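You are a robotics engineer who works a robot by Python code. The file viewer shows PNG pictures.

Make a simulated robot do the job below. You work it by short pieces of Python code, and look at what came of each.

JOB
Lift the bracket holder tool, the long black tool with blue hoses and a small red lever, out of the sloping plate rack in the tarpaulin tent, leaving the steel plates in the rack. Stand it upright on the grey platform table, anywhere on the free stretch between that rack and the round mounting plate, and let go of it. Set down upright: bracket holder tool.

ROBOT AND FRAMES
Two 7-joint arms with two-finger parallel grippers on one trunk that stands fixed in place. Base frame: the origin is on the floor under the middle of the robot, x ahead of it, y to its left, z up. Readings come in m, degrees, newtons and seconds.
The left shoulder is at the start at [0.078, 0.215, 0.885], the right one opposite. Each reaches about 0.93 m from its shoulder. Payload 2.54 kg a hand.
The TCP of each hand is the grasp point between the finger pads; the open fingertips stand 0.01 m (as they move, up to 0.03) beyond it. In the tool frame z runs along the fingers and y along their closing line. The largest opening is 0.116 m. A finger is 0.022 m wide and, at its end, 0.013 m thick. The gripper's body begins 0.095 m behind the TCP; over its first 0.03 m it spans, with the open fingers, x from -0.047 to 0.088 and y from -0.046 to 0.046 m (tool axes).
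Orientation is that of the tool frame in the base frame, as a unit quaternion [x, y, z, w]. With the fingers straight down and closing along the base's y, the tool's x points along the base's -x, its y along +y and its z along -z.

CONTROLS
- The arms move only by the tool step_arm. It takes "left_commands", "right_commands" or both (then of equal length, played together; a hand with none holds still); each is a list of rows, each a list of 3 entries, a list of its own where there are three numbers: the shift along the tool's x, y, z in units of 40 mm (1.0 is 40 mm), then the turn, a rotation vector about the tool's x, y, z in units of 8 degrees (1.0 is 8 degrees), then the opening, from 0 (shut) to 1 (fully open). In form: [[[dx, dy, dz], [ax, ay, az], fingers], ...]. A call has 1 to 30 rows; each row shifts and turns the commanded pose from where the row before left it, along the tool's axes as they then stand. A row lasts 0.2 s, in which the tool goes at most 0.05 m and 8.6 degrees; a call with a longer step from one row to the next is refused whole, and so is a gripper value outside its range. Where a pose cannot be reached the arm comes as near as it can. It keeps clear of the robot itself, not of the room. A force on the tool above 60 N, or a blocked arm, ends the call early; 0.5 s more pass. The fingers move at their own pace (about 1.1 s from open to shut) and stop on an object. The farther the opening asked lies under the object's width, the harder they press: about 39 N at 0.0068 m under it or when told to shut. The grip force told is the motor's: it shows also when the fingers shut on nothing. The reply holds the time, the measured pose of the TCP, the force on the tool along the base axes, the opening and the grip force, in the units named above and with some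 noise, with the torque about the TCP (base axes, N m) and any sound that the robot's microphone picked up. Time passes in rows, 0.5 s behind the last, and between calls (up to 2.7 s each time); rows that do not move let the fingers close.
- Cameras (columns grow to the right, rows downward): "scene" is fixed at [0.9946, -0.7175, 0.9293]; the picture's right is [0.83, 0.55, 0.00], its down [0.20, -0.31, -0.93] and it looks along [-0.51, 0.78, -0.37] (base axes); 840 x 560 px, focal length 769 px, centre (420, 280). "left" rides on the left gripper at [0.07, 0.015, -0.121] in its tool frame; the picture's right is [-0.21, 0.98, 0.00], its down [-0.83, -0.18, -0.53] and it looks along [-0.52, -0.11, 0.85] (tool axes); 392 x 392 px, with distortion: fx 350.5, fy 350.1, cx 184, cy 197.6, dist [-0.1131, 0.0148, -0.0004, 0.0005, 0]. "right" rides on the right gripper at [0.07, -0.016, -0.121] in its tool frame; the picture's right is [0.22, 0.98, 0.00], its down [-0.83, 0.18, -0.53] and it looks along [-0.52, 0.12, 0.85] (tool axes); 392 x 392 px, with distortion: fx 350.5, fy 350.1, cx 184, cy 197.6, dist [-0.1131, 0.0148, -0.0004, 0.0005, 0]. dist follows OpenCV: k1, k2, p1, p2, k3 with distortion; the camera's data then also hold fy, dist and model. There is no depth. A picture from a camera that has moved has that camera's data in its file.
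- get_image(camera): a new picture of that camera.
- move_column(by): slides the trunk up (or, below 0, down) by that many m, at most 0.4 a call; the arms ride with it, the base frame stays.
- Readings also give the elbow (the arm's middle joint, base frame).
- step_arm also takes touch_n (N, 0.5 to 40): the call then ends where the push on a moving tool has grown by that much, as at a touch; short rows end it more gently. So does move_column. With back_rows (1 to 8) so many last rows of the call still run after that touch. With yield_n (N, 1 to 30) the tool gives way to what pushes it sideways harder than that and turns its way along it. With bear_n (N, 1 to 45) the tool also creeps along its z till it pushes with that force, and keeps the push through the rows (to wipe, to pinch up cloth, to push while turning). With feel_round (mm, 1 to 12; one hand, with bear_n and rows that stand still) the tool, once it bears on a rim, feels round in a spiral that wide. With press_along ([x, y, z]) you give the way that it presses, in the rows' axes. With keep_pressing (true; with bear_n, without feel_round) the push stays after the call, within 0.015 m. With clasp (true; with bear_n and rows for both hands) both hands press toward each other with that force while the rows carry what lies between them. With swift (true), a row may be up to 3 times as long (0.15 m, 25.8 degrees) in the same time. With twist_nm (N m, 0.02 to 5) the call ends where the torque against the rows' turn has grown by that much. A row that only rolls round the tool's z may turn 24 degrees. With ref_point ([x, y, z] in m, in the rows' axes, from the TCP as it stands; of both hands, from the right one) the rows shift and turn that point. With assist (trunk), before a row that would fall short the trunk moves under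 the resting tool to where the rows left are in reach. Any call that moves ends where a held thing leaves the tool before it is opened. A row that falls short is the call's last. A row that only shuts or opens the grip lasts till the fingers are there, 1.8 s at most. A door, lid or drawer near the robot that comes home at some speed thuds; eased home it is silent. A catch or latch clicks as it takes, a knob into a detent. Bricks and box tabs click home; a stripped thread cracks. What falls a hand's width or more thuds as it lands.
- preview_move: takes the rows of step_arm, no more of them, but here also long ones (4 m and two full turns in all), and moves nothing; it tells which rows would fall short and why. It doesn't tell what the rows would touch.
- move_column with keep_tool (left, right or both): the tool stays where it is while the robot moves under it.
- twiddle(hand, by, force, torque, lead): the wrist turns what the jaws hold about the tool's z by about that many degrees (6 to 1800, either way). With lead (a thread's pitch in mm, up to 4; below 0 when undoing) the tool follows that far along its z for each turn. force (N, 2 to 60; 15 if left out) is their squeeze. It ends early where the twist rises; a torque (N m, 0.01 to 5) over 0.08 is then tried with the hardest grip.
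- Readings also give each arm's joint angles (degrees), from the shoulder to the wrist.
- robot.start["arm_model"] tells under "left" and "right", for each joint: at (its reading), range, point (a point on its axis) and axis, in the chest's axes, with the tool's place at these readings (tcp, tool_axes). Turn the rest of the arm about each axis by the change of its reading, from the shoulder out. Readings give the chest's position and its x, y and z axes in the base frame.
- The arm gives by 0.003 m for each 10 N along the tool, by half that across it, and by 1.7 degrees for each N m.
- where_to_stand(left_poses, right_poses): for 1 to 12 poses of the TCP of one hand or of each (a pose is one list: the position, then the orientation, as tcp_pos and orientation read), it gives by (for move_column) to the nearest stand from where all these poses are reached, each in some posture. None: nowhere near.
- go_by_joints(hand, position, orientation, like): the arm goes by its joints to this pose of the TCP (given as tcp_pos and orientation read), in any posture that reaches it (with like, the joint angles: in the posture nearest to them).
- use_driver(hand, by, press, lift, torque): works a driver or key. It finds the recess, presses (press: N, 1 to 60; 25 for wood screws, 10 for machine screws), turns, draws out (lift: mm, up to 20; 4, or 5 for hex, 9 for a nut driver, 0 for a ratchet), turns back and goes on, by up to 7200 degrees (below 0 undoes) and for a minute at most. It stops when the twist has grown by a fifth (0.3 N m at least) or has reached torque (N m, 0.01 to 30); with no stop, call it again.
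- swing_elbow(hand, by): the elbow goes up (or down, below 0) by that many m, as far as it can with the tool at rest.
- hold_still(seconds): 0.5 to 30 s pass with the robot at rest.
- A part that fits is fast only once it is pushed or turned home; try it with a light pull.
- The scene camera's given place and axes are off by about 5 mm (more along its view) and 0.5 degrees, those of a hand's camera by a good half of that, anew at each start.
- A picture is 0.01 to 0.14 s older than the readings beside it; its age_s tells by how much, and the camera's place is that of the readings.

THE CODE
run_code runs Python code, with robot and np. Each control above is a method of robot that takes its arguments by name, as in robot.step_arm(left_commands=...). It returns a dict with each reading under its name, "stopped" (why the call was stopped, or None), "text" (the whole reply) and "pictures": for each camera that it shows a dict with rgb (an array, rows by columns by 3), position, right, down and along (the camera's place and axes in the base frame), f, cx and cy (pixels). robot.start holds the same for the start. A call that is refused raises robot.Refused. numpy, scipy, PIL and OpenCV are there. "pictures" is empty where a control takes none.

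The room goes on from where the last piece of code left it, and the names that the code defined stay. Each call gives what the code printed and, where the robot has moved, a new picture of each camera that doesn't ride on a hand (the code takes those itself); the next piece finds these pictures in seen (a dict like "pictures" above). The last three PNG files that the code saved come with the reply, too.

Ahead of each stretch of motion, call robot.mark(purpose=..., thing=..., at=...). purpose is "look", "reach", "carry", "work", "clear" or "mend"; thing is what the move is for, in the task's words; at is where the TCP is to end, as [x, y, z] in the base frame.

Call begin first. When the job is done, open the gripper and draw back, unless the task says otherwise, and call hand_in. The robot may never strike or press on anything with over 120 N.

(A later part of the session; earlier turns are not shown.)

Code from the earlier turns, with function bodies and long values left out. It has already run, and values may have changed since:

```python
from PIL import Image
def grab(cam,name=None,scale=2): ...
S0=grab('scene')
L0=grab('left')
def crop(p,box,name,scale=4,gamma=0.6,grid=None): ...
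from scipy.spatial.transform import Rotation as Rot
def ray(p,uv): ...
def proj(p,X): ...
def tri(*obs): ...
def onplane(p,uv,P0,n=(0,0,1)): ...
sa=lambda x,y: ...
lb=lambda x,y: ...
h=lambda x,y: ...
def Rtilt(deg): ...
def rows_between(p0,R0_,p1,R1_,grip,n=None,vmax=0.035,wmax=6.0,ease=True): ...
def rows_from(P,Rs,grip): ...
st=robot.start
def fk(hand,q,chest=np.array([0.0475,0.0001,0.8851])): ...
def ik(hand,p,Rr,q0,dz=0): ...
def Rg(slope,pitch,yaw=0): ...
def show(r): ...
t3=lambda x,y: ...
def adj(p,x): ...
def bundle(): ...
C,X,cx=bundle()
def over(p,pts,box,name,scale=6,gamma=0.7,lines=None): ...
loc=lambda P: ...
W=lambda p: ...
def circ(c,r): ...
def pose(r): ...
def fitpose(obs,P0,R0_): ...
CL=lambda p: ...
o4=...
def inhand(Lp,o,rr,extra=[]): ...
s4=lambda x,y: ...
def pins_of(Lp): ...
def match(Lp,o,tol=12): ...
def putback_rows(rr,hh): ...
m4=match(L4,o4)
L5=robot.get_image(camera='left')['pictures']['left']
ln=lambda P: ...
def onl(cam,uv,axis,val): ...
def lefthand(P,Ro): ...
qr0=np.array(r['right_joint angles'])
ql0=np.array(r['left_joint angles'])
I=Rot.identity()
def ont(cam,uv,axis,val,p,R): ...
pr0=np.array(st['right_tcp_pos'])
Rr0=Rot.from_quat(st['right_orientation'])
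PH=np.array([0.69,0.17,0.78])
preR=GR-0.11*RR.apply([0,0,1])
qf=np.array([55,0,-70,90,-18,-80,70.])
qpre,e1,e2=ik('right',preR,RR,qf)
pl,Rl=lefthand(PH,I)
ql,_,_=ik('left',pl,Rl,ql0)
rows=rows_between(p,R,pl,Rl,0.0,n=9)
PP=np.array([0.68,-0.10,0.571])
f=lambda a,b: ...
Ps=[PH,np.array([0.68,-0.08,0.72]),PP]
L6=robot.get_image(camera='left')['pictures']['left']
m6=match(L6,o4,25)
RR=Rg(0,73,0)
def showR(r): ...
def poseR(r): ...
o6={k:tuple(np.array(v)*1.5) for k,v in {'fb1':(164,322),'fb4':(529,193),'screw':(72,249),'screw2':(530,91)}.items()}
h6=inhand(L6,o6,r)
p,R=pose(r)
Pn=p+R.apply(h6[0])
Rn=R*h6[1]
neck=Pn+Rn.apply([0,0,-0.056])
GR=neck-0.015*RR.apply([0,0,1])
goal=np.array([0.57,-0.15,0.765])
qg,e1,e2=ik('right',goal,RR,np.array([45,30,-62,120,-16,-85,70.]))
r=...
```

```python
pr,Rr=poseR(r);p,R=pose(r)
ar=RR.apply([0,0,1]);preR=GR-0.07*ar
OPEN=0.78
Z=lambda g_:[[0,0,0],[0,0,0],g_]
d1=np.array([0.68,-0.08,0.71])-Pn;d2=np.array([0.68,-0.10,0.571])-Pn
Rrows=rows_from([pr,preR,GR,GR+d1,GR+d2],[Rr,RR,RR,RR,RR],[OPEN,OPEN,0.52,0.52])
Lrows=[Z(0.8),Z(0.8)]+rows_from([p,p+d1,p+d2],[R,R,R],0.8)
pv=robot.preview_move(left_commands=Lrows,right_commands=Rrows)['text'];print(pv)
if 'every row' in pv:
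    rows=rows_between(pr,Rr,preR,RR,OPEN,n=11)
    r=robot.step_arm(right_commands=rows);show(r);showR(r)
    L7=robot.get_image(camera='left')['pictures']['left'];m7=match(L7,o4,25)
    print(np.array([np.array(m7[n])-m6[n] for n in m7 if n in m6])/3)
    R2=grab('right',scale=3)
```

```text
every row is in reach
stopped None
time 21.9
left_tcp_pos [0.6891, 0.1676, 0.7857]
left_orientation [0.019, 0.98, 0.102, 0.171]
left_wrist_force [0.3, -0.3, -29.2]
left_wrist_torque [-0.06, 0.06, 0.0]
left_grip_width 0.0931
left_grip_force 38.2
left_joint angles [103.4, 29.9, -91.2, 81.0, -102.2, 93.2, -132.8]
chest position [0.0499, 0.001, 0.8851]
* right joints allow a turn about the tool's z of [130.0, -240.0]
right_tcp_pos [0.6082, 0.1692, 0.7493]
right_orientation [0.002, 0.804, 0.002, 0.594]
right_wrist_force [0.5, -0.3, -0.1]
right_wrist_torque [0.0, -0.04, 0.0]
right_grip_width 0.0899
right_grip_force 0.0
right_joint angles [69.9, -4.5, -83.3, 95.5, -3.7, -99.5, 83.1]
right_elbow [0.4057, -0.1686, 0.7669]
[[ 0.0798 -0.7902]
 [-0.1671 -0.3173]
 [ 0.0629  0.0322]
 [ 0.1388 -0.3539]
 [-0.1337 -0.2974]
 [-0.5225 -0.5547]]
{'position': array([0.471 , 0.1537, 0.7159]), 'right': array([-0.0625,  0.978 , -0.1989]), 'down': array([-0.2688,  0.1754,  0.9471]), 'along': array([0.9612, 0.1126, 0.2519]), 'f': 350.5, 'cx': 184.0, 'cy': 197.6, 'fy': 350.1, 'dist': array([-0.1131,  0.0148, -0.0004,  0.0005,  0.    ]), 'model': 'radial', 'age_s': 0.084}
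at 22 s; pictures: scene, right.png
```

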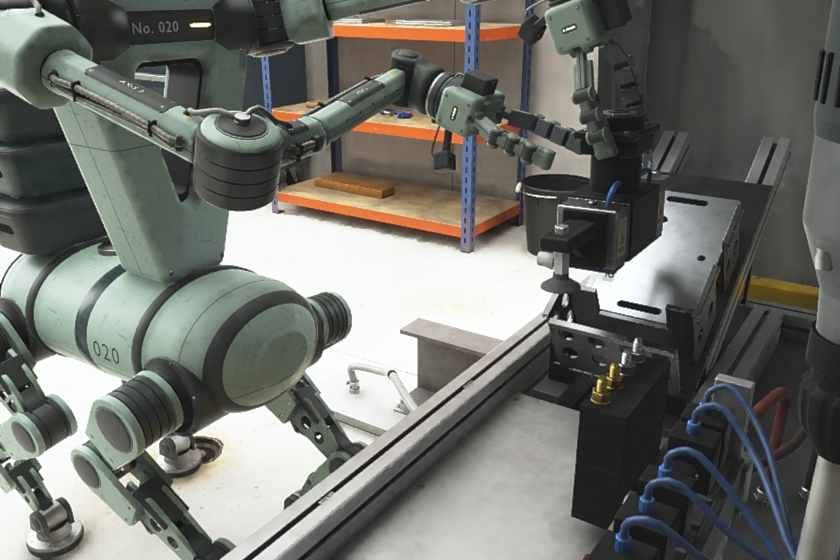

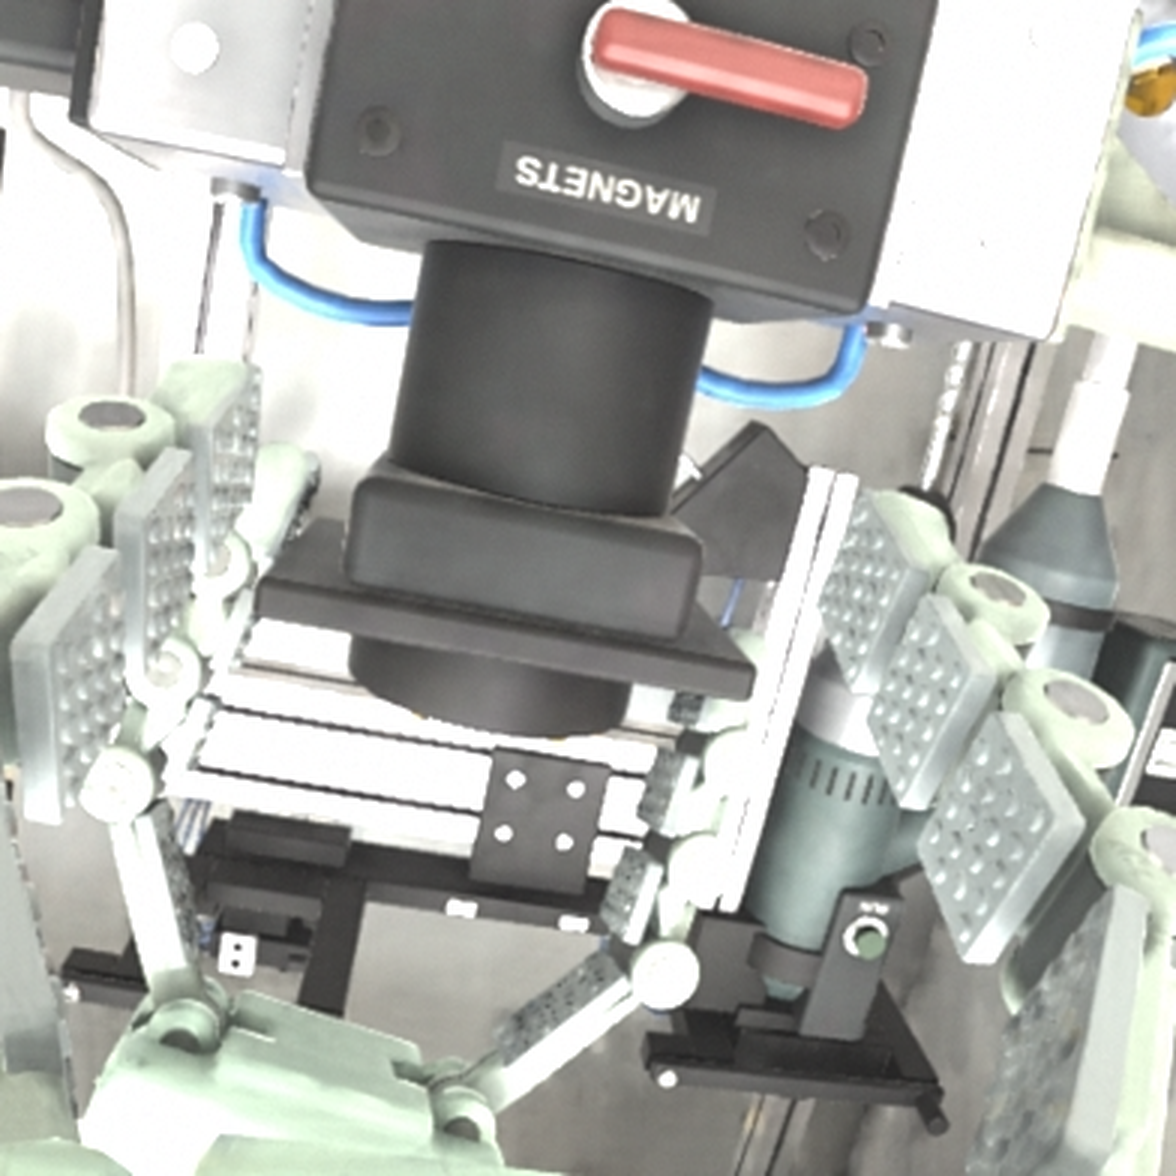

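```python
pr,Rr=poseR(r)
CR=lambda p:adj(p,cx[12:18])
c=CR(R2)
for uv in[(112,415),(25,508),(997,590),(1072,700)]: print('knuckle',uv,ont(c,t3(*uv),0,0.0135,pr,Rr))
a=onplane(c,t3(407,350),neck,[1,0,0]);b=onplane(c,t3(692,405),neck,[1,0,0]);print(a,b,(a+b)/2,np.linalg.norm(a-b))
for uv in[(365,478),(697,538),(258,617),(752,697),(310,195),(865,310)]: print(uv,onplane(c,t3(*uv),neck-[0.035,0,0],[1,0,0]))
for uv in[(400,313),(705,382)]: print('hose',onplane(c,t3(*uv),neck+[0.018,0,0],[1,0,0]))
print('left tip',onplane(c,t3(285,445),neck,[1,0,0]))
print('lever',onplane(c,t3(850,125),neck-[0.05,0,0],[1,0,0]))
print(neck,GR,pr,np.degrees((Rr*RR.inv()).as_rotvec()))
```

```text
knuckle (112, 415) [ 0.0135 -0.0579 -0.0036]
knuckle (25, 508) [ 0.0135 -0.0582 -0.0281]
knuckle (997, 590) [ 0.0135  0.058  -0.0041]
knuckle (1072, 700) [ 0.0135  0.0585 -0.0279]
[0.6907 0.1397 0.7278] [0.6907 0.1997 0.7273] [0.6907 0.1697 0.7276] 0.06009578564952077
(365, 478) [0.6557 0.1384 0.7491]
(697, 538) [0.6557 0.1989 0.7487]
(258, 617) [0.6557 0.1232 0.7779]
(752, 697) [0.6557 0.2167 0.7769]
(310, 195) [0.6557 0.1217 0.7037]
(865, 310) [0.6557 0.2189 0.703 ]
hose [0.7087 0.1356 0.7212]
hose [0.7087 0.2052 0.7226]
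left tip [0.6907 0.1181 0.7517]
lever [0.6407 0.2039 0.6769]
[0.6907 0.1703 0.7219] [0.6764 0.1703 0.7262] [0.6082 0.1692 0.7493] [ 0.3207  0.0856 -0.0479]
at 22 s; pictures: none, as the robot has not moved
```

```python
GR=np.array([0.6764,0.1698,0.7264])
rows=rows_between(preR,RR,GR,RR,[0.78,0.78,0.74,0.70,0.66],n=5)
r=robot.step_arm(right_commands=rows);show(r);showR(r)
pr,Rr=poseR(r);print(pr-GR)
if r['stopped'] is None and np.abs(pr-GR).max()<0.003 and abs(pr[1]-GR[1])<0.002:
    r=robot.step_arm(right_commands=[Z(0.0)]);show(r);showR(r)
L8=robot.get_image(camera='left')['pictures']['left'];m8=match(L8,o4,25)
print(np.array([np.array(m8[n])-m6[n] for n in m8 if n in m6])/3)
crop(L8,(0,0,392,392),'b',2,0.8)
R3=grab('right',scale=2)
S8=robot.get_image(camera='scene')['pictures']['scene']
crop(S8,(450,20,730,320),'a',4,0.55,20)
```

```text
stopped None
time 23.2
left_tcp_pos [0.6892, 0.1675, 0.7858]
left_orientation [0.019, 0.98, 0.102, 0.171]
left_wrist_force [-0.2, 0.2, -28.9]
left_wrist_torque [-0.04, 0.03, -0.01]
left_grip_width 0.0931
left_grip_force 38.1
left_joint angles [103.4, 30.0, -91.2, 81.0, -102.3, 93.2, -132.8]
chest position [0.05, 0.001, 0.8854]
* right joints allow a turn about the tool's z of [120.0, -300.0]
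right_tcp_pos [0.6754, 0.1693, 0.7274]
right_orientation [0.0, 0.805, 0.004, 0.593]
right_wrist_force [0.8, -1.1, 0.0]
right_wrist_torque [0.01, 0.0, -0.02]
right_grip_width 0.0766
right_grip_force 0.0
right_joint angles [70.1, -4.2, -82.8, 83.9, -3.4, -87.4, 83.2]
right_elbow [0.4049, -0.1674, 0.7675]
[-0.001  -0.0005  0.001 ]
stopped None
time 24.5
left_tcp_pos [0.6895, 0.1677, 0.7856]
left_orientation [0.018, 0.98, 0.103, 0.171]
left_wrist_force [1.5, -0.2, -29.1]
left_wrist_torque [-0.05, -0.01, 0.11]
left_grip_width 0.0931
left_grip_force 37.5
left_joint angles [103.4, 29.9, -91.3, 80.9, -102.3, 93.2, -132.6]
chest position [0.0499, 0.0009, 0.8854]
* left_mean force [0.75, 0.06, -28.71]
* right_mean force [-0.62, 0.03, 0.14]
* right joints allow a turn about the tool's z of [120.0, -300.0]
right_tcp_pos [0.6752, 0.169, 0.7276]
right_orientation [0.001, 0.803, 0.0, 0.596]
right_wrist_force [-1.6, -0.6, 0.1]
right_wrist_torque [-0.01, -0.06, -0.11]
right_grip_width 0.0596
right_grip_force 38.0
right_joint angles [70.0, -4.5, -82.9, 83.6, -3.8, -87.8, 83.2]
right_elbow [0.4063, -0.1701, 0.7667]
[[-0.1975 -1.4535]
 [-0.1124 -0.6818]
 [ 0.0705 -0.3103]
 [ 0.3723 -0.3065]
 [-0.0521 -0.8711]
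 [-0.6433 -1.1083]]
{'position': array([0.5386, 0.1532, 0.6963]), 'right': array([-0.0606,  0.9771, -0.2038]), 'down': array([-0.2687,  0.1806,  0.9461]), 'along': array([0.9613, 0.1122, 0.2516]), 'f': 350.5, 'cx': 184.0, 'cy': 197.6, 'fy': 350.1, 'dist': array([-0.1131,  0.0148, -0.0004,  0.0005,  0.    ]), 'model': 'radial', 'age_s': 0.077}
at 25 s; pictures: scene, b.png, right.png, a.png
```

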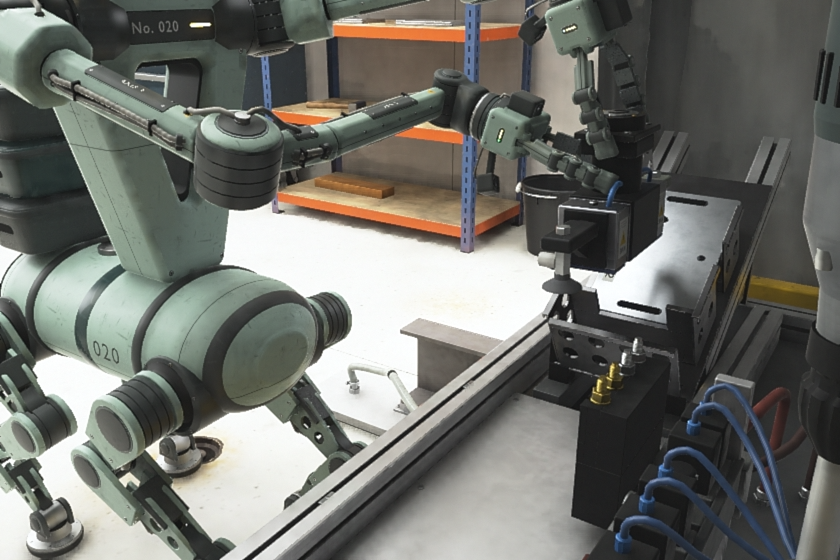

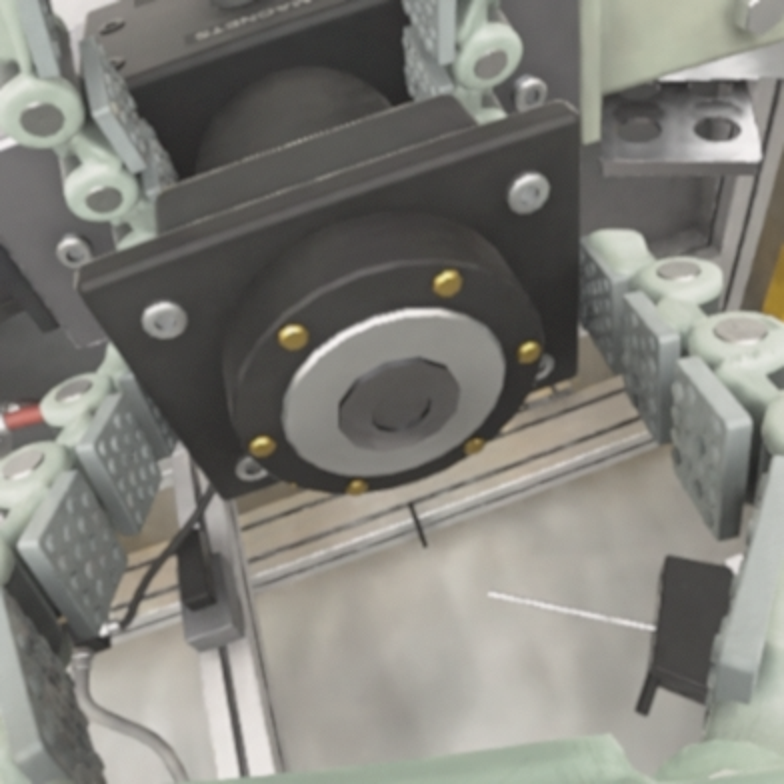

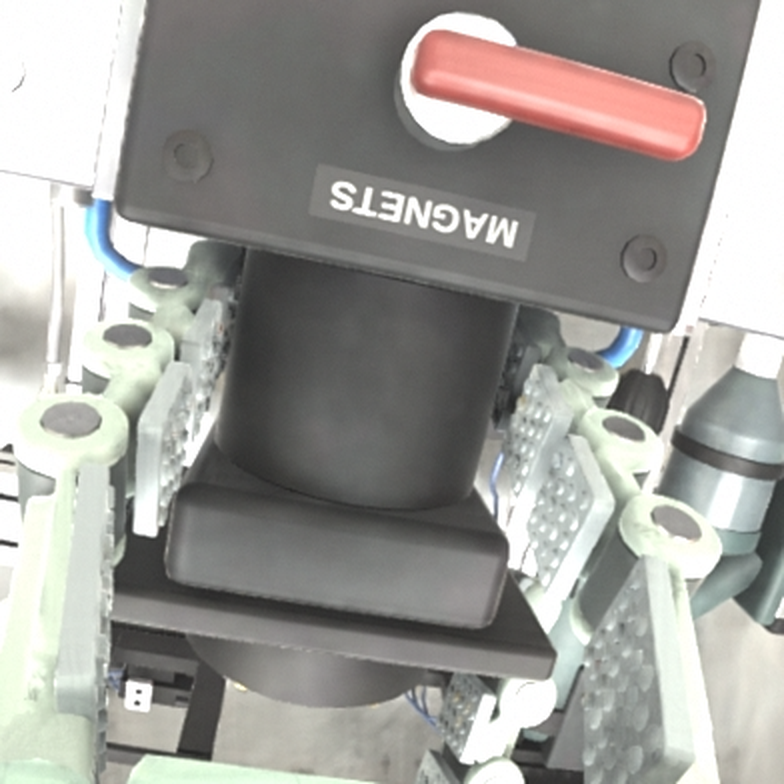

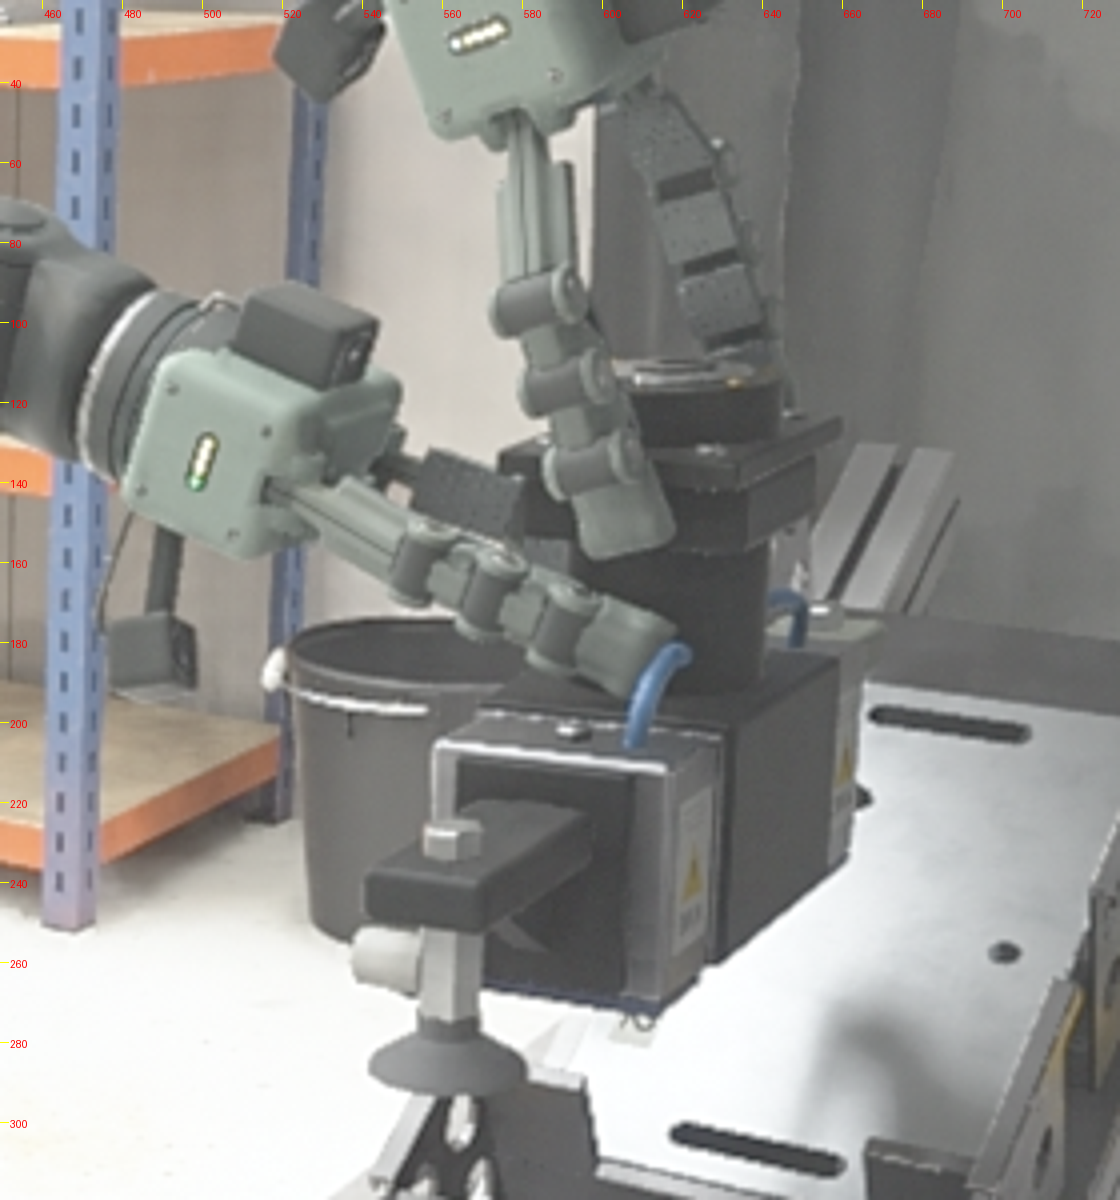

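```python
p,R=pose(r);pr,Rr=poseR(r)
robot.mark(purpose='carry',thing='bracket holder tool',at=[0.68,-0.10,0.578])
dz=np.array([0,0,0.001])
Lr=rows_from([p,p-dz,p-2*dz],[R]*3,0.0);Rw=rows_from([pr,pr+1.25*dz,pr+2.5*dz],[Rr]*3,0.0)
r=robot.step_arm(left_commands=Lr,right_commands=Rw);show(r);showR(r)
L9=robot.get_image(camera='left')['pictures']['left'];m9=match(L9,o4,25)
print(np.array([np.array(m9[n])-m6[n] for n in m9 if n in m6])/3)
crop(L9,(0,0,392,392),'b',3,0.8)
S9=robot.get_image(camera='scene')['pictures']['scene']
crop(S9,(450,20,730,320),'a',4,0.55,20)
```

```text
stopped None
time 25.2
left_tcp_pos [0.6894, 0.1668, 0.7857]
left_orientation [0.019, 0.98, 0.102, 0.171]
left_wrist_force [2.2, 0.9, -24.1]
left_wrist_torque [0.02, 0.15, 0.06]
left_grip_width 0.0931
left_grip_force 38.3
left_joint angles [103.4, 29.8, -91.2, 80.9, -102.3, 93.3, -132.7]
chest position [0.0499, 0.001, 0.8854]
* left joints allow a turn about the tool's z of [40.0, -310.0]
* right joints allow a turn about the tool's z of [120.0, -300.0]
right_tcp_pos [0.6753, 0.1683, 0.7287]
right_orientation [0.002, 0.804, 0.0, 0.595]
right_wrist_force [-2.3, -1.0, -5.7]
right_wrist_torque [0.04, -0.16, -0.05]
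right_grip_width 0.0596
right_grip_force 38.1
right_joint angles [70.0, -4.5, -82.8, 83.7, -3.8, -87.9, 83.2]
right_elbow [0.4063, -0.1701, 0.7667]
[[-0.1529 -1.4395]
 [-0.1124 -0.6818]
 [ 0.0409 -0.1995]
 [ 0.7299 -0.1035]
 [ 0.0733 -0.8833]
 [-0.6243 -1.0699]]
at 25 s; pictures: scene, b.png, a.png
```

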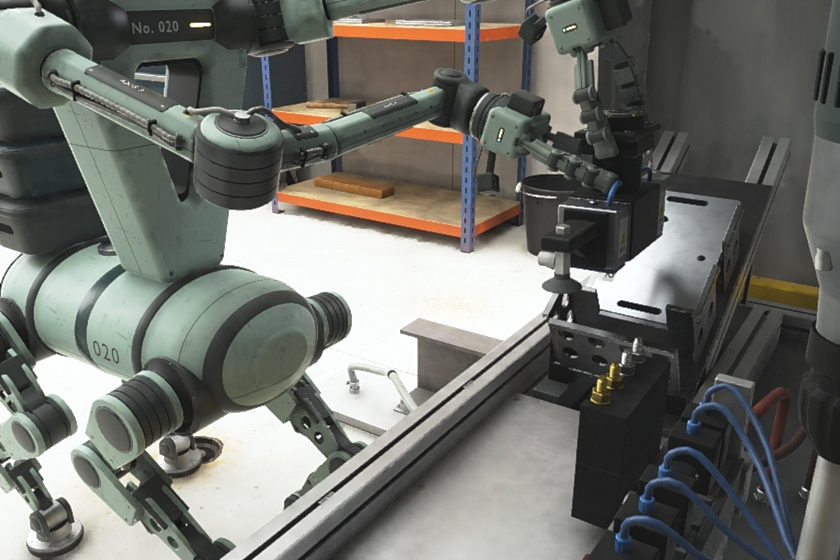

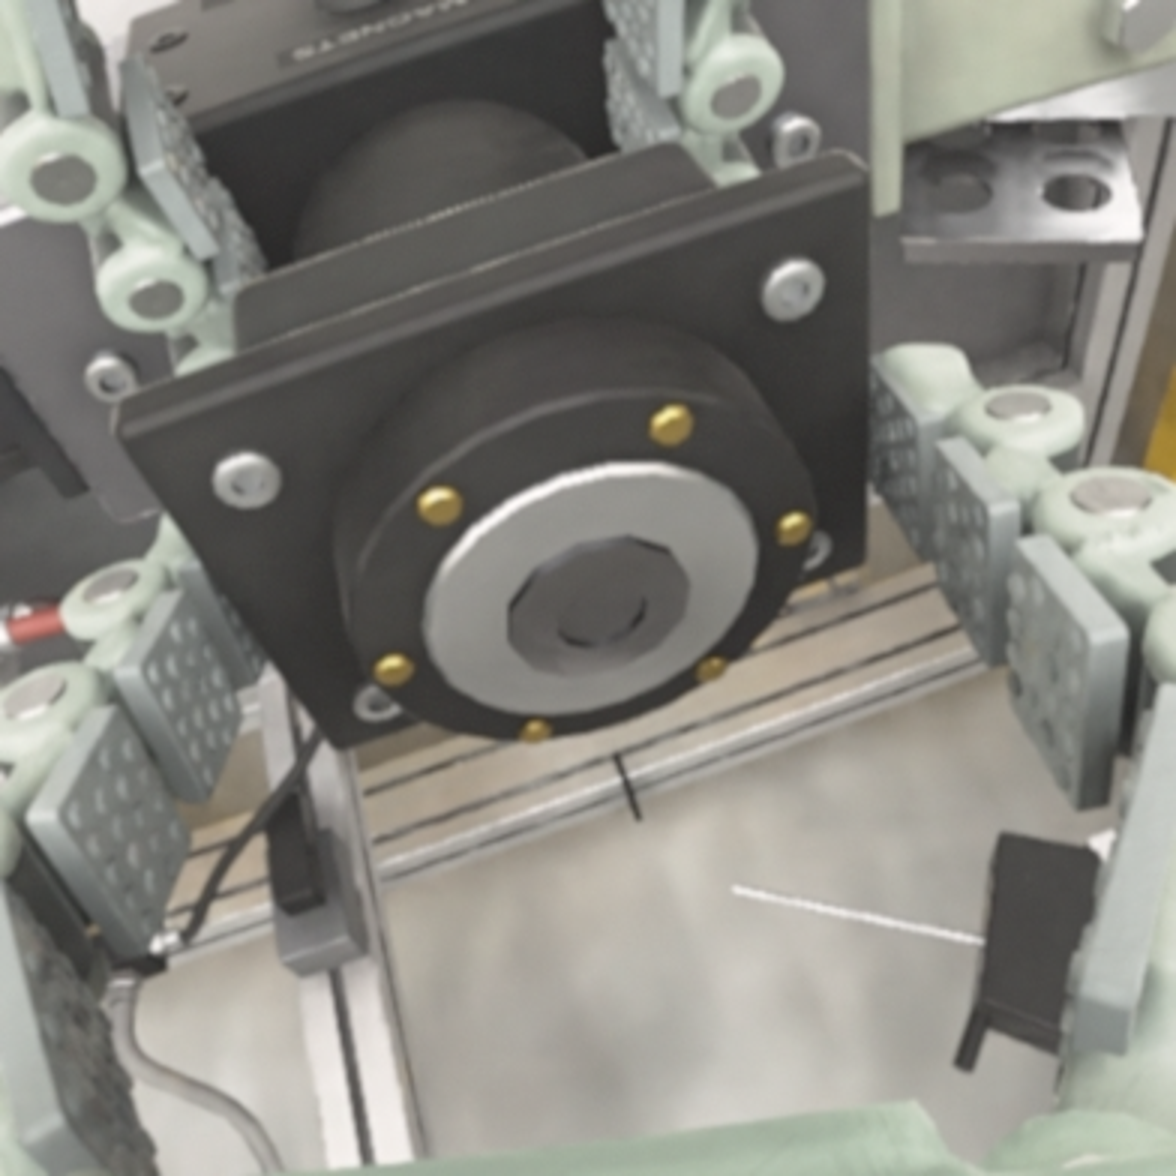

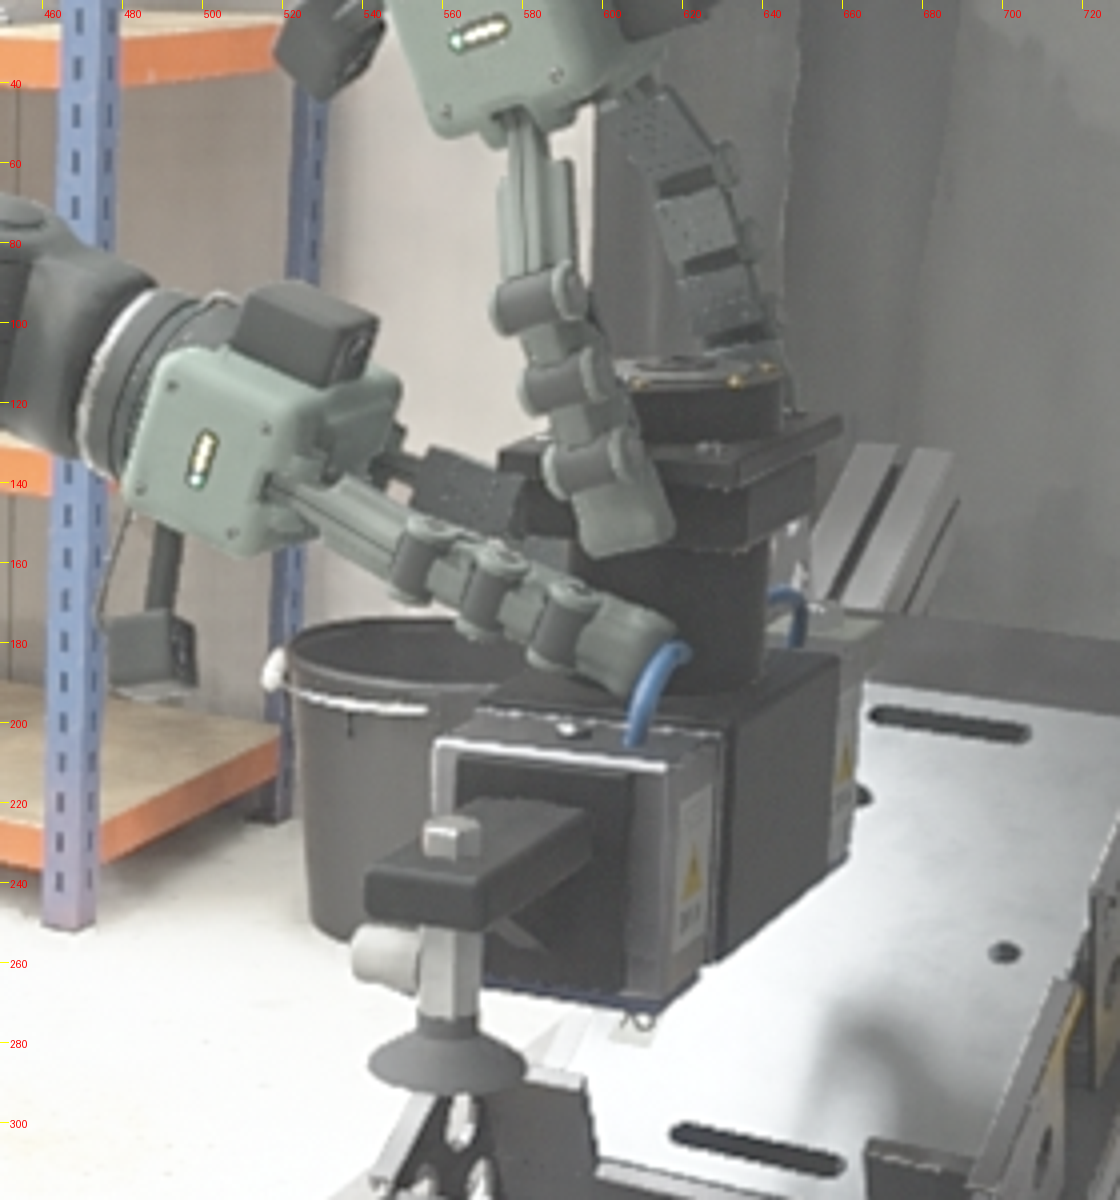

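```python
s8=lambda x,y:(x/4+450-.5,y/4+20-.5)
o9={'fb1':(246,480),'fb4':(792,289),'screw':(110,376),'screw2':(796,139)};o9.update(m9)
h9=inhand(L9,o9,r,[(C['S'],'hex',s8(452,823)),(C['S'],'hex2',s8(825,604)),(C['S'],'screw',s8(573,726)),(C['S'],'fb2',s8(711,446))])
p,R=pose(r);pr,Rr=poseR(r);Pn=p+R.apply(h9[0]);Rn=R*h9[1]
end=np.array([0.68,-0.10,0.592]);n=22
B=[Pn,np.array([0.685,0.0,0.78]),np.array([0.68,-0.10,0.74]),end]
PL=[];RL=[];PR=[];RRs=[]
for i,t in enumerate(np.linspace(0,1,n+1)):
    s=3*t*t-2*t**3
    P=(1-s)**3*B[0]+3*(1-s)**2*s*B[1]+3*(1-s)*s*s*B[2]+s**3*B[3]
    dR=Rot.from_rotvec(-Rn.as_rotvec()*s);k=min(i/3,1)
    PL.append(P+dR.apply(p-Pn)+k*np.array([-0.0005,0,-0.002]));RL.append(dR*R)
    PR.append(P+dR.apply(pr-Pn)+k*np.array([0.001,0,0.003]));RRs.append(dR*Rr)
    if i%2==0: print(i,P,'upper cup edge',P+[0,0.178,-0.155])
Lr=rows_from(PL,RL,0.0);Rw=rows_from(PR,RRs,0.0)
pv=robot.preview_move(left_commands=Lr,right_commands=Rw)['text'];print(pv)
if 'every row' in pv:
    r=robot.step_arm(left_commands=Lr,right_commands=Rw);show(r);showR(r)
    L10=robot.get_image(camera='left')['pictures']['left'];m10=match(L10,o4,25)
    print(np.array([np.array(m10[n])-m9[n] for n in m10 if n in m9])/3)
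    crop(L10,(0,0,392,392),'b',3,0.8)
    S10=robot.get_image(camera='scene')['pictures']['scene']
    crop(S10,(300,220,660,560),'a',4,0.55,20)
```

```text
rms 0.94 world [0.6881 0.17   0.7787] [ 0.5788 -2.7212 -0.1352]
 flange end -1 [array([ 0.013 , -0.0451, -0.0028]), array([ 0.0015, -0.045 ,  0.0007]), array([-0.01  , -0.0449,  0.0043])]
 flange end 1 [array([0.0192, 0.047 , 0.0145]), array([0.0078, 0.0472, 0.0181]), array([-0.0037,  0.0473,  0.0216])]
0 [0.6881 0.17   0.7787] upper cup edge [0.6881 0.348  0.6237]
2 [0.6879 0.1582 0.7787] upper cup edge [0.6879 0.3362 0.6237]
4 [0.6872 0.1271 0.7781] upper cup edge [0.6872 0.3051 0.6231]
6 [0.6862 0.0841 0.7749] upper cup edge [0.6862 0.2621 0.6199]
8 [0.685  0.0365 0.7669] upper cup edge [0.685  0.2145 0.6119]
10 [ 0.6836 -0.0087  0.7519] upper cup edge [0.6836 0.1693 0.5969]
12 [ 0.6822 -0.0464  0.7287] upper cup edge [0.6822 0.1316 0.5737]
14 [ 0.6812 -0.0737  0.698 ] upper cup edge [0.6812 0.1043 0.543 ]
16 [ 0.6805 -0.0902  0.6627] upper cup edge [0.6805 0.0878 0.5077]
18 [ 0.6801 -0.0977  0.6283] upper cup edge [0.6801 0.0803 0.4733]
20 [ 0.68   -0.0998  0.6022] upper cup edge [0.68   0.0782 0.4472]
22 [ 0.68  -0.1    0.592] upper cup edge [0.68  0.078 0.437]
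every row is in reach
stopped None
time 29.9
left_tcp_pos [0.6834, -0.1044, 0.6001]
left_orientation [0.018, 0.984, 0.099, 0.149]
left_wrist_force [2.6, 2.2, -19.5]
left_wrist_torque [0.06, 0.09, 0.2]
left_grip_width 0.0931
left_grip_force 38.1
left_joint angles [87.3, -11.3, -98.7, 47.0, -107.3, 82.9, -121.2]
chest position [0.0503, -0.0003, 0.8865]
* left joints allow a turn about the tool's z of [50.0, -300.0]
* right joints allow a turn about the tool's z of [150.0, -310.0]
right_tcp_pos [0.6668, -0.1032, 0.5421]
right_orientation [-0.002, 0.817, -0.002, 0.576]
right_wrist_force [-2.6, -1.6, -2.8]
right_wrist_torque [-0.01, -0.18, -0.25]
right_grip_width 0.0596
right_grip_force 38.2
right_joint angles [52.8, 36.0, -88.1, 102.2, -18.2, -66.9, 95.4]
right_elbow [0.3141, -0.4053, 0.7077]
[[-0.0065 -0.9989]
 [-0.2554 -0.4645]
 [ 0.0658 -0.0892]
 [-0.3716 -0.4369]
 [-0.2202 -1.2918]]
at 30 s; pictures: scene, b.png, a.png
```

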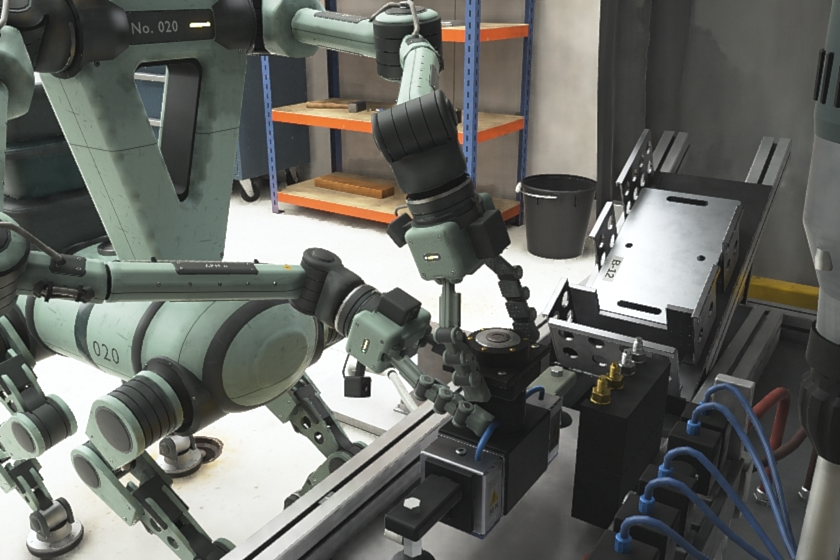

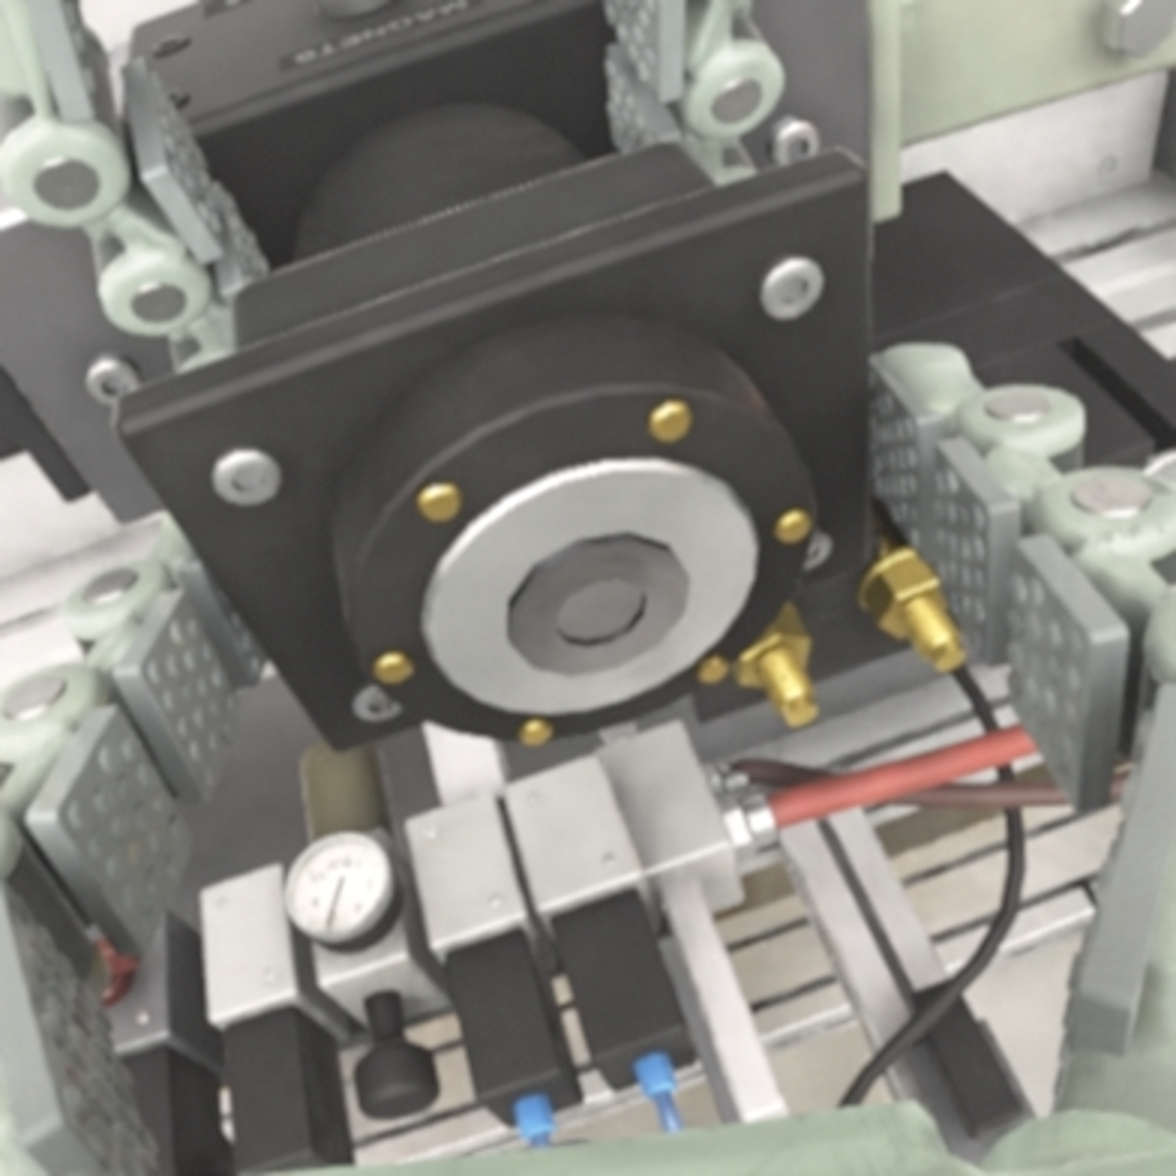

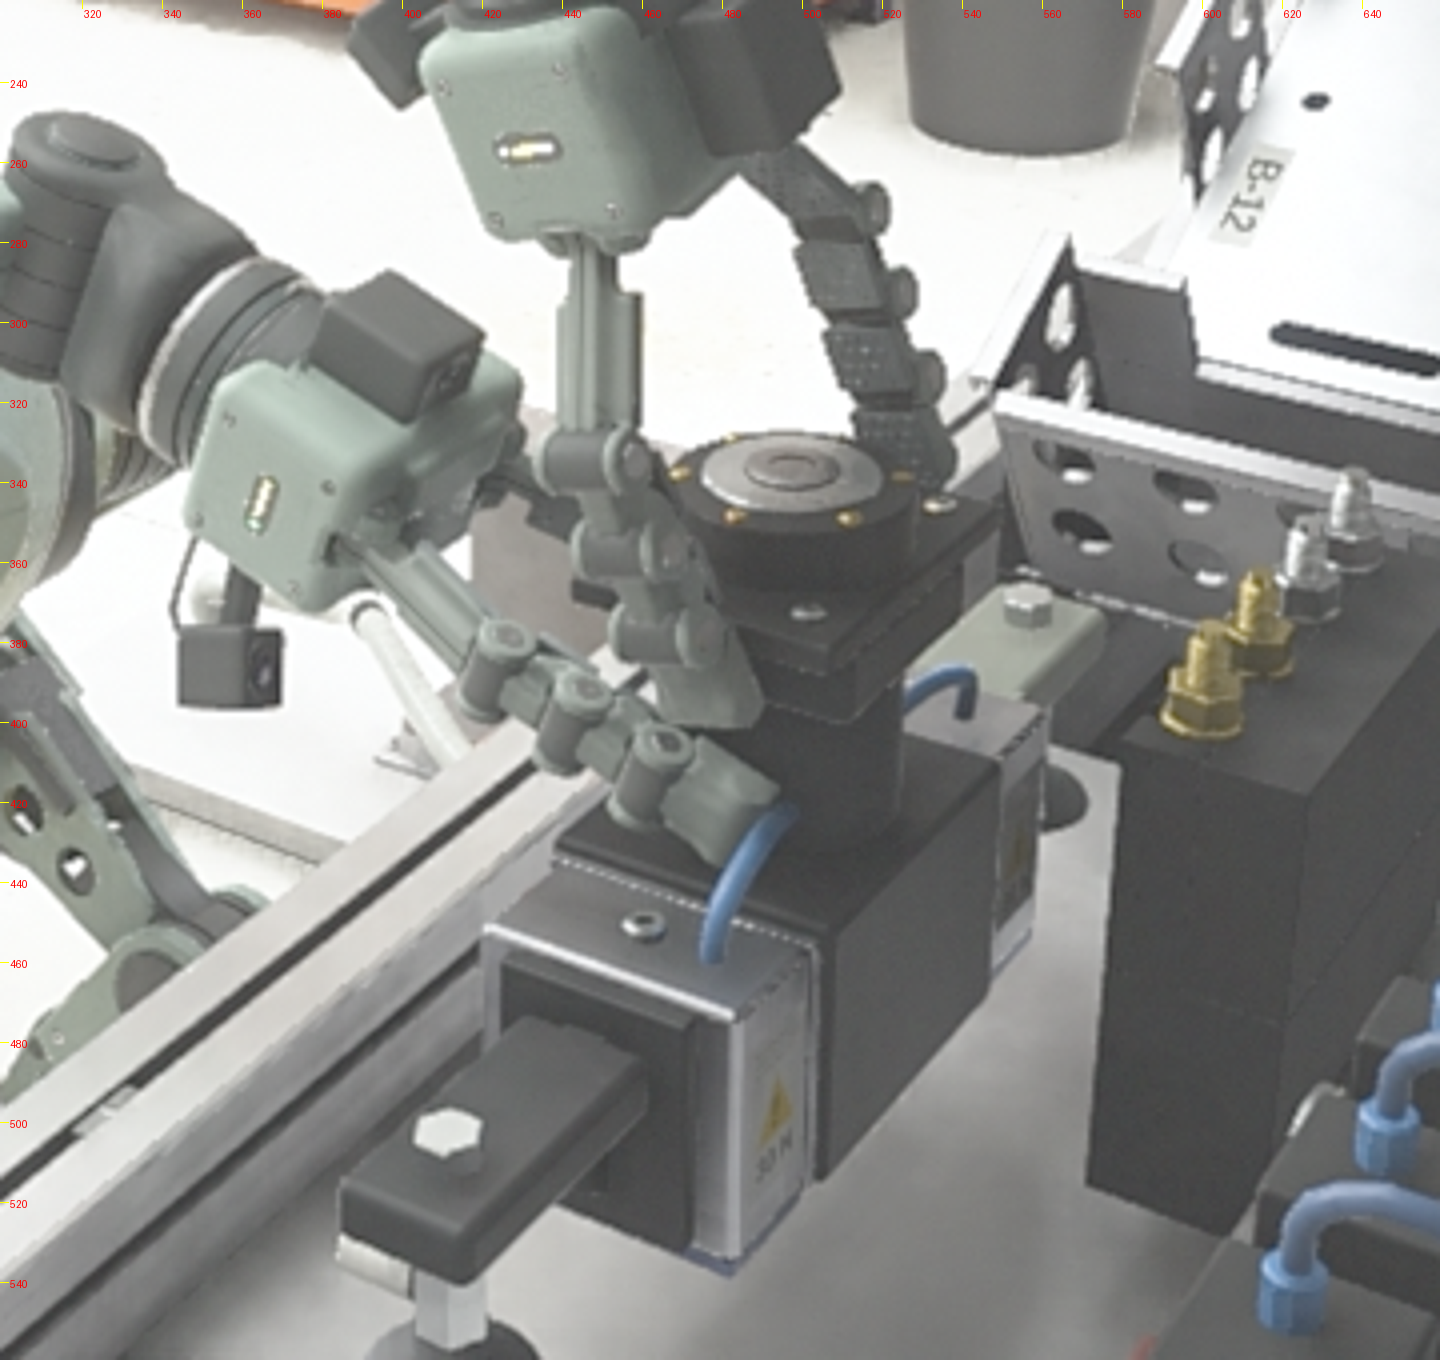

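```python
s10=lambda x,y:(x/4+300-.5,y/4+220-.5)
o10={'fb1':(246,477),'fb4':(791,288),'screw':(112,378),'screw2':(795,143)};o10.update(m10)
h10=inhand(L10,o10,r,[(C['S'],'hex',s10(447,1131)),(C['S'],'hex2',s10(1027,597)),(C['S'],'screw',s10(644,921)),(C['S'],'fb2',s10(808,610)),(C['S'],'fb3',s10(940,503))])
r=robot.hold_still(seconds=0.5);show(r);showR(r)
R10=grab('right',scale=2)
```

```text
rms 0.64 world [ 0.682  -0.1006  0.5916] [-0.0024 -0.245   0.0192]
 flange end -1 [array([ 0.0133, -0.0447, -0.0013]), array([ 0.0019, -0.0446,  0.0022]), array([-0.0096, -0.0445,  0.0057])]
 flange end 1 [array([0.0195, 0.0474, 0.0165]), array([0.008 , 0.0475, 0.02  ]), array([-0.0035,  0.0476,  0.0235])]
stopped None
time 30.4
left_tcp_pos [0.6835, -0.1045, 0.5998]
left_orientation [0.018, 0.984, 0.099, 0.149]
left_wrist_force [3.6, 1.3, -19.5]
left_wrist_torque [0.09, 0.12, 0.19]
left_grip_width 0.0931
left_grip_force 38.2
left_joint angles [87.3, -11.3, -98.7, 47.0, -107.3, 82.9, -121.2]
chest position [0.0503, -0.0003, 0.8865]
* left_mean force [2.86, 2.16, -19.15]
* right_mean force [-2.58, -1.45, -3.47]
right_tcp_pos [0.6668, -0.1032, 0.5419]
right_orientation [-0.002, 0.817, -0.002, 0.576]
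right_wrist_force [-3.0, -2.3, -3.5]
right_wrist_torque [-0.01, -0.18, -0.22]
right_grip_width 0.0596
right_grip_force 38.0
right_joint angles [52.8, 36.0, -88.1, 102.2, -18.2, -66.9, 95.4]
right_elbow [0.3141, -0.4053, 0.7077]
{'position': array([ 0.5284, -0.1185,  0.5175]), 'right': array([-0.0696,  0.9759, -0.2069]), 'down': array([-0.2245,  0.1866,  0.9564]), 'along': array([0.9719, 0.1131, 0.2061]), 'f': 350.5, 'cx': 184.0, 'cy': 197.6, 'fy': 350.1, 'dist': array([-0.1131,  0.0148, -0.0004,  0.0005,  0.    ]), 'model': 'radial', 'age_s': 0.104}
at 30 s; pictures: scene, right.png
```

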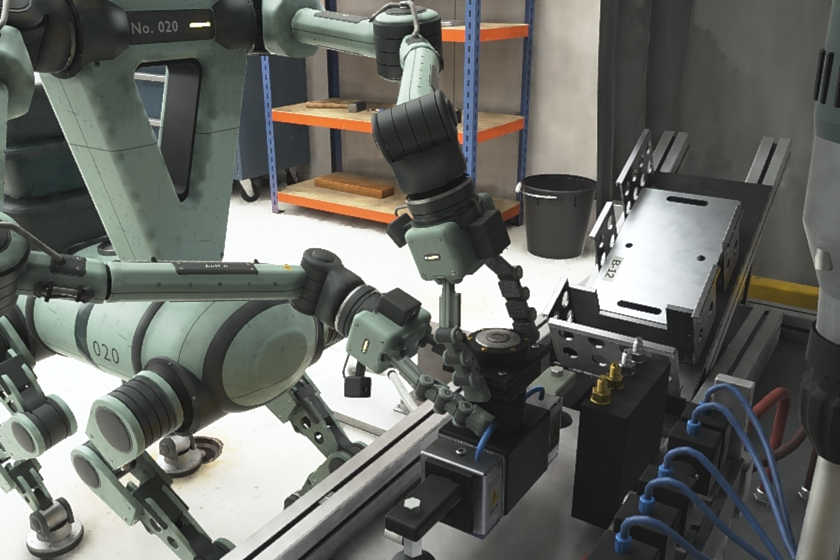

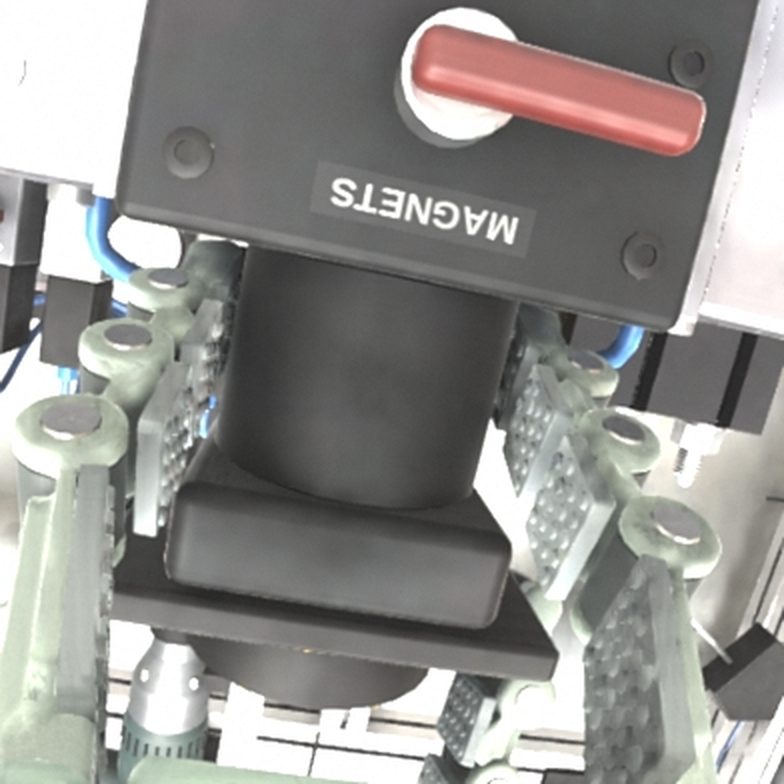

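```python
print(r['text'])
crop(L0,(130,40,260,260),'a',6,1.2,10)
a=np.asarray(S0['rgb']).astype(float);b=np.asarray(S10['rgb']).astype(float)
im=np.concatenate([a[120:560,400:800],b[120:560,400:800]],1)
Image.fromarray(((im/255)**0.55*255).astype(np.uint8)).resize((1800,990),Image.BICUBIC).save('b.png')
crop(L10,(280,0,392,130),'c',8,1.2,10)
for z in (0.37,0.38,0.39,0.40,0.417,0.44):
    print(z,'edge L0',onplane(C['L0'],h(412,146),z)[:2],onplane(C['L0'],h(426,222),z)[:2],'S',onplane(C['S'],h(1040,788),z)[:2],onplane(C['S'],h(1157,822),z)[:2],'L10',onplane(CL(L10),t3(1152,125),z)[:2],onplane(CL(L10),t3(1150,178),z)[:2],'screw',onplane(CL(L10),t3(1108,163),z)[:2],onplane(C['S'],h(1030,797),z)[:2],onplane(C['S'],h(842,974),z)[:2])
```

```text
time: 30.4
left_tcp_pos: [0.6835, -0.1045, 0.5998]
left_orientation: [0.018, 0.984, 0.099, 0.149]
left_wrist_force: [3.6, 1.3, -19.5]
left_mean force: [2.86, 2.16, -19.15]
left_wrist_torque: [0.09, 0.12, 0.19]
left_grip_width: 0.0931
left_grip_force: 38.2
left_joint angles: [87.3, -11.3, -98.7, 47.0, -107.3, 82.9, -121.2]
left_elbow: [0.416, 0.126, 0.8661]
right_tcp_pos: [0.6668, -0.1032, 0.5419]
right_orientation: [-0.002, 0.817, -0.002, 0.576]
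right_wrist_force: [-3.0, -2.3, -3.5]
right_mean force: [-2.58, -1.45, -3.47]
right_wrist_torque: [-0.01, -0.18, -0.22]
right_grip_width: 0.0596
right_grip_force: 38.0
right_joint angles: [52.8, 36.0, -88.1, 102.2, -18.2, -66.9, 95.4]
right_elbow: [0.3141, -0.4053, 0.7077]
trunk travel left (down, up): [-0.122, 0.167]
chest position: [0.0503, -0.0003, 0.8865]
chest axes: [[1.0, 0.0, -0.0033], [0.0, 1.0, 0.0005], [0.0033, -0.0005, 1.0]]
0.37 edge L0 [0.6001 0.1644] [0.66   0.1644] S [0.5679 0.1994] [0.6594 0.2013] L10 [0.8044 0.1867] [0.8292 0.1909] screw [0.8157 0.1681] [0.5678 0.1833] [ 0.5708 -0.0708]
0.38 edge L0 [0.5978 0.1643] [0.6566 0.1643] S [0.5755 0.1831] [0.6654 0.185 ] L10 [0.7975 0.1777] [0.8216 0.1818] screw [0.8085 0.1597] [0.5755 0.1673] [ 0.5784 -0.0823]
0.39 edge L0 [0.5955 0.1641] [0.6532 0.1641] S [0.5832 0.1668] [0.6715 0.1687] L10 [0.7906 0.1687] [0.8139 0.1727] screw [0.8012 0.1513] [0.5831 0.1513] [ 0.5861 -0.0938]
0.4 edge L0 [0.5932 0.1639] [0.6498 0.1639] S [0.5909 0.1505] [0.6775 0.1523] L10 [0.7837 0.1597] [0.8063 0.1636] screw [0.794  0.1429] [0.5908 0.1353] [ 0.5937 -0.1054]
0.417 edge L0 [0.5894 0.1636] [0.644  0.1636] S [0.6039 0.1228] [0.6878 0.1246] L10 [0.772  0.1444] [0.7933 0.1481] screw [0.7817 0.1286] [0.6039 0.1081] [ 0.6066 -0.1249]
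0.44 edge L0 [0.5841 0.1631] [0.6361 0.1631] S [0.6216 0.0853] [0.7017 0.087 ] L10 [0.7562 0.1238] [0.7757 0.1271] screw [0.7651 0.1092] [0.6215 0.0713] [ 0.6242 -0.1514]
at 30 s; pictures: a.png, b.png, c.png
```

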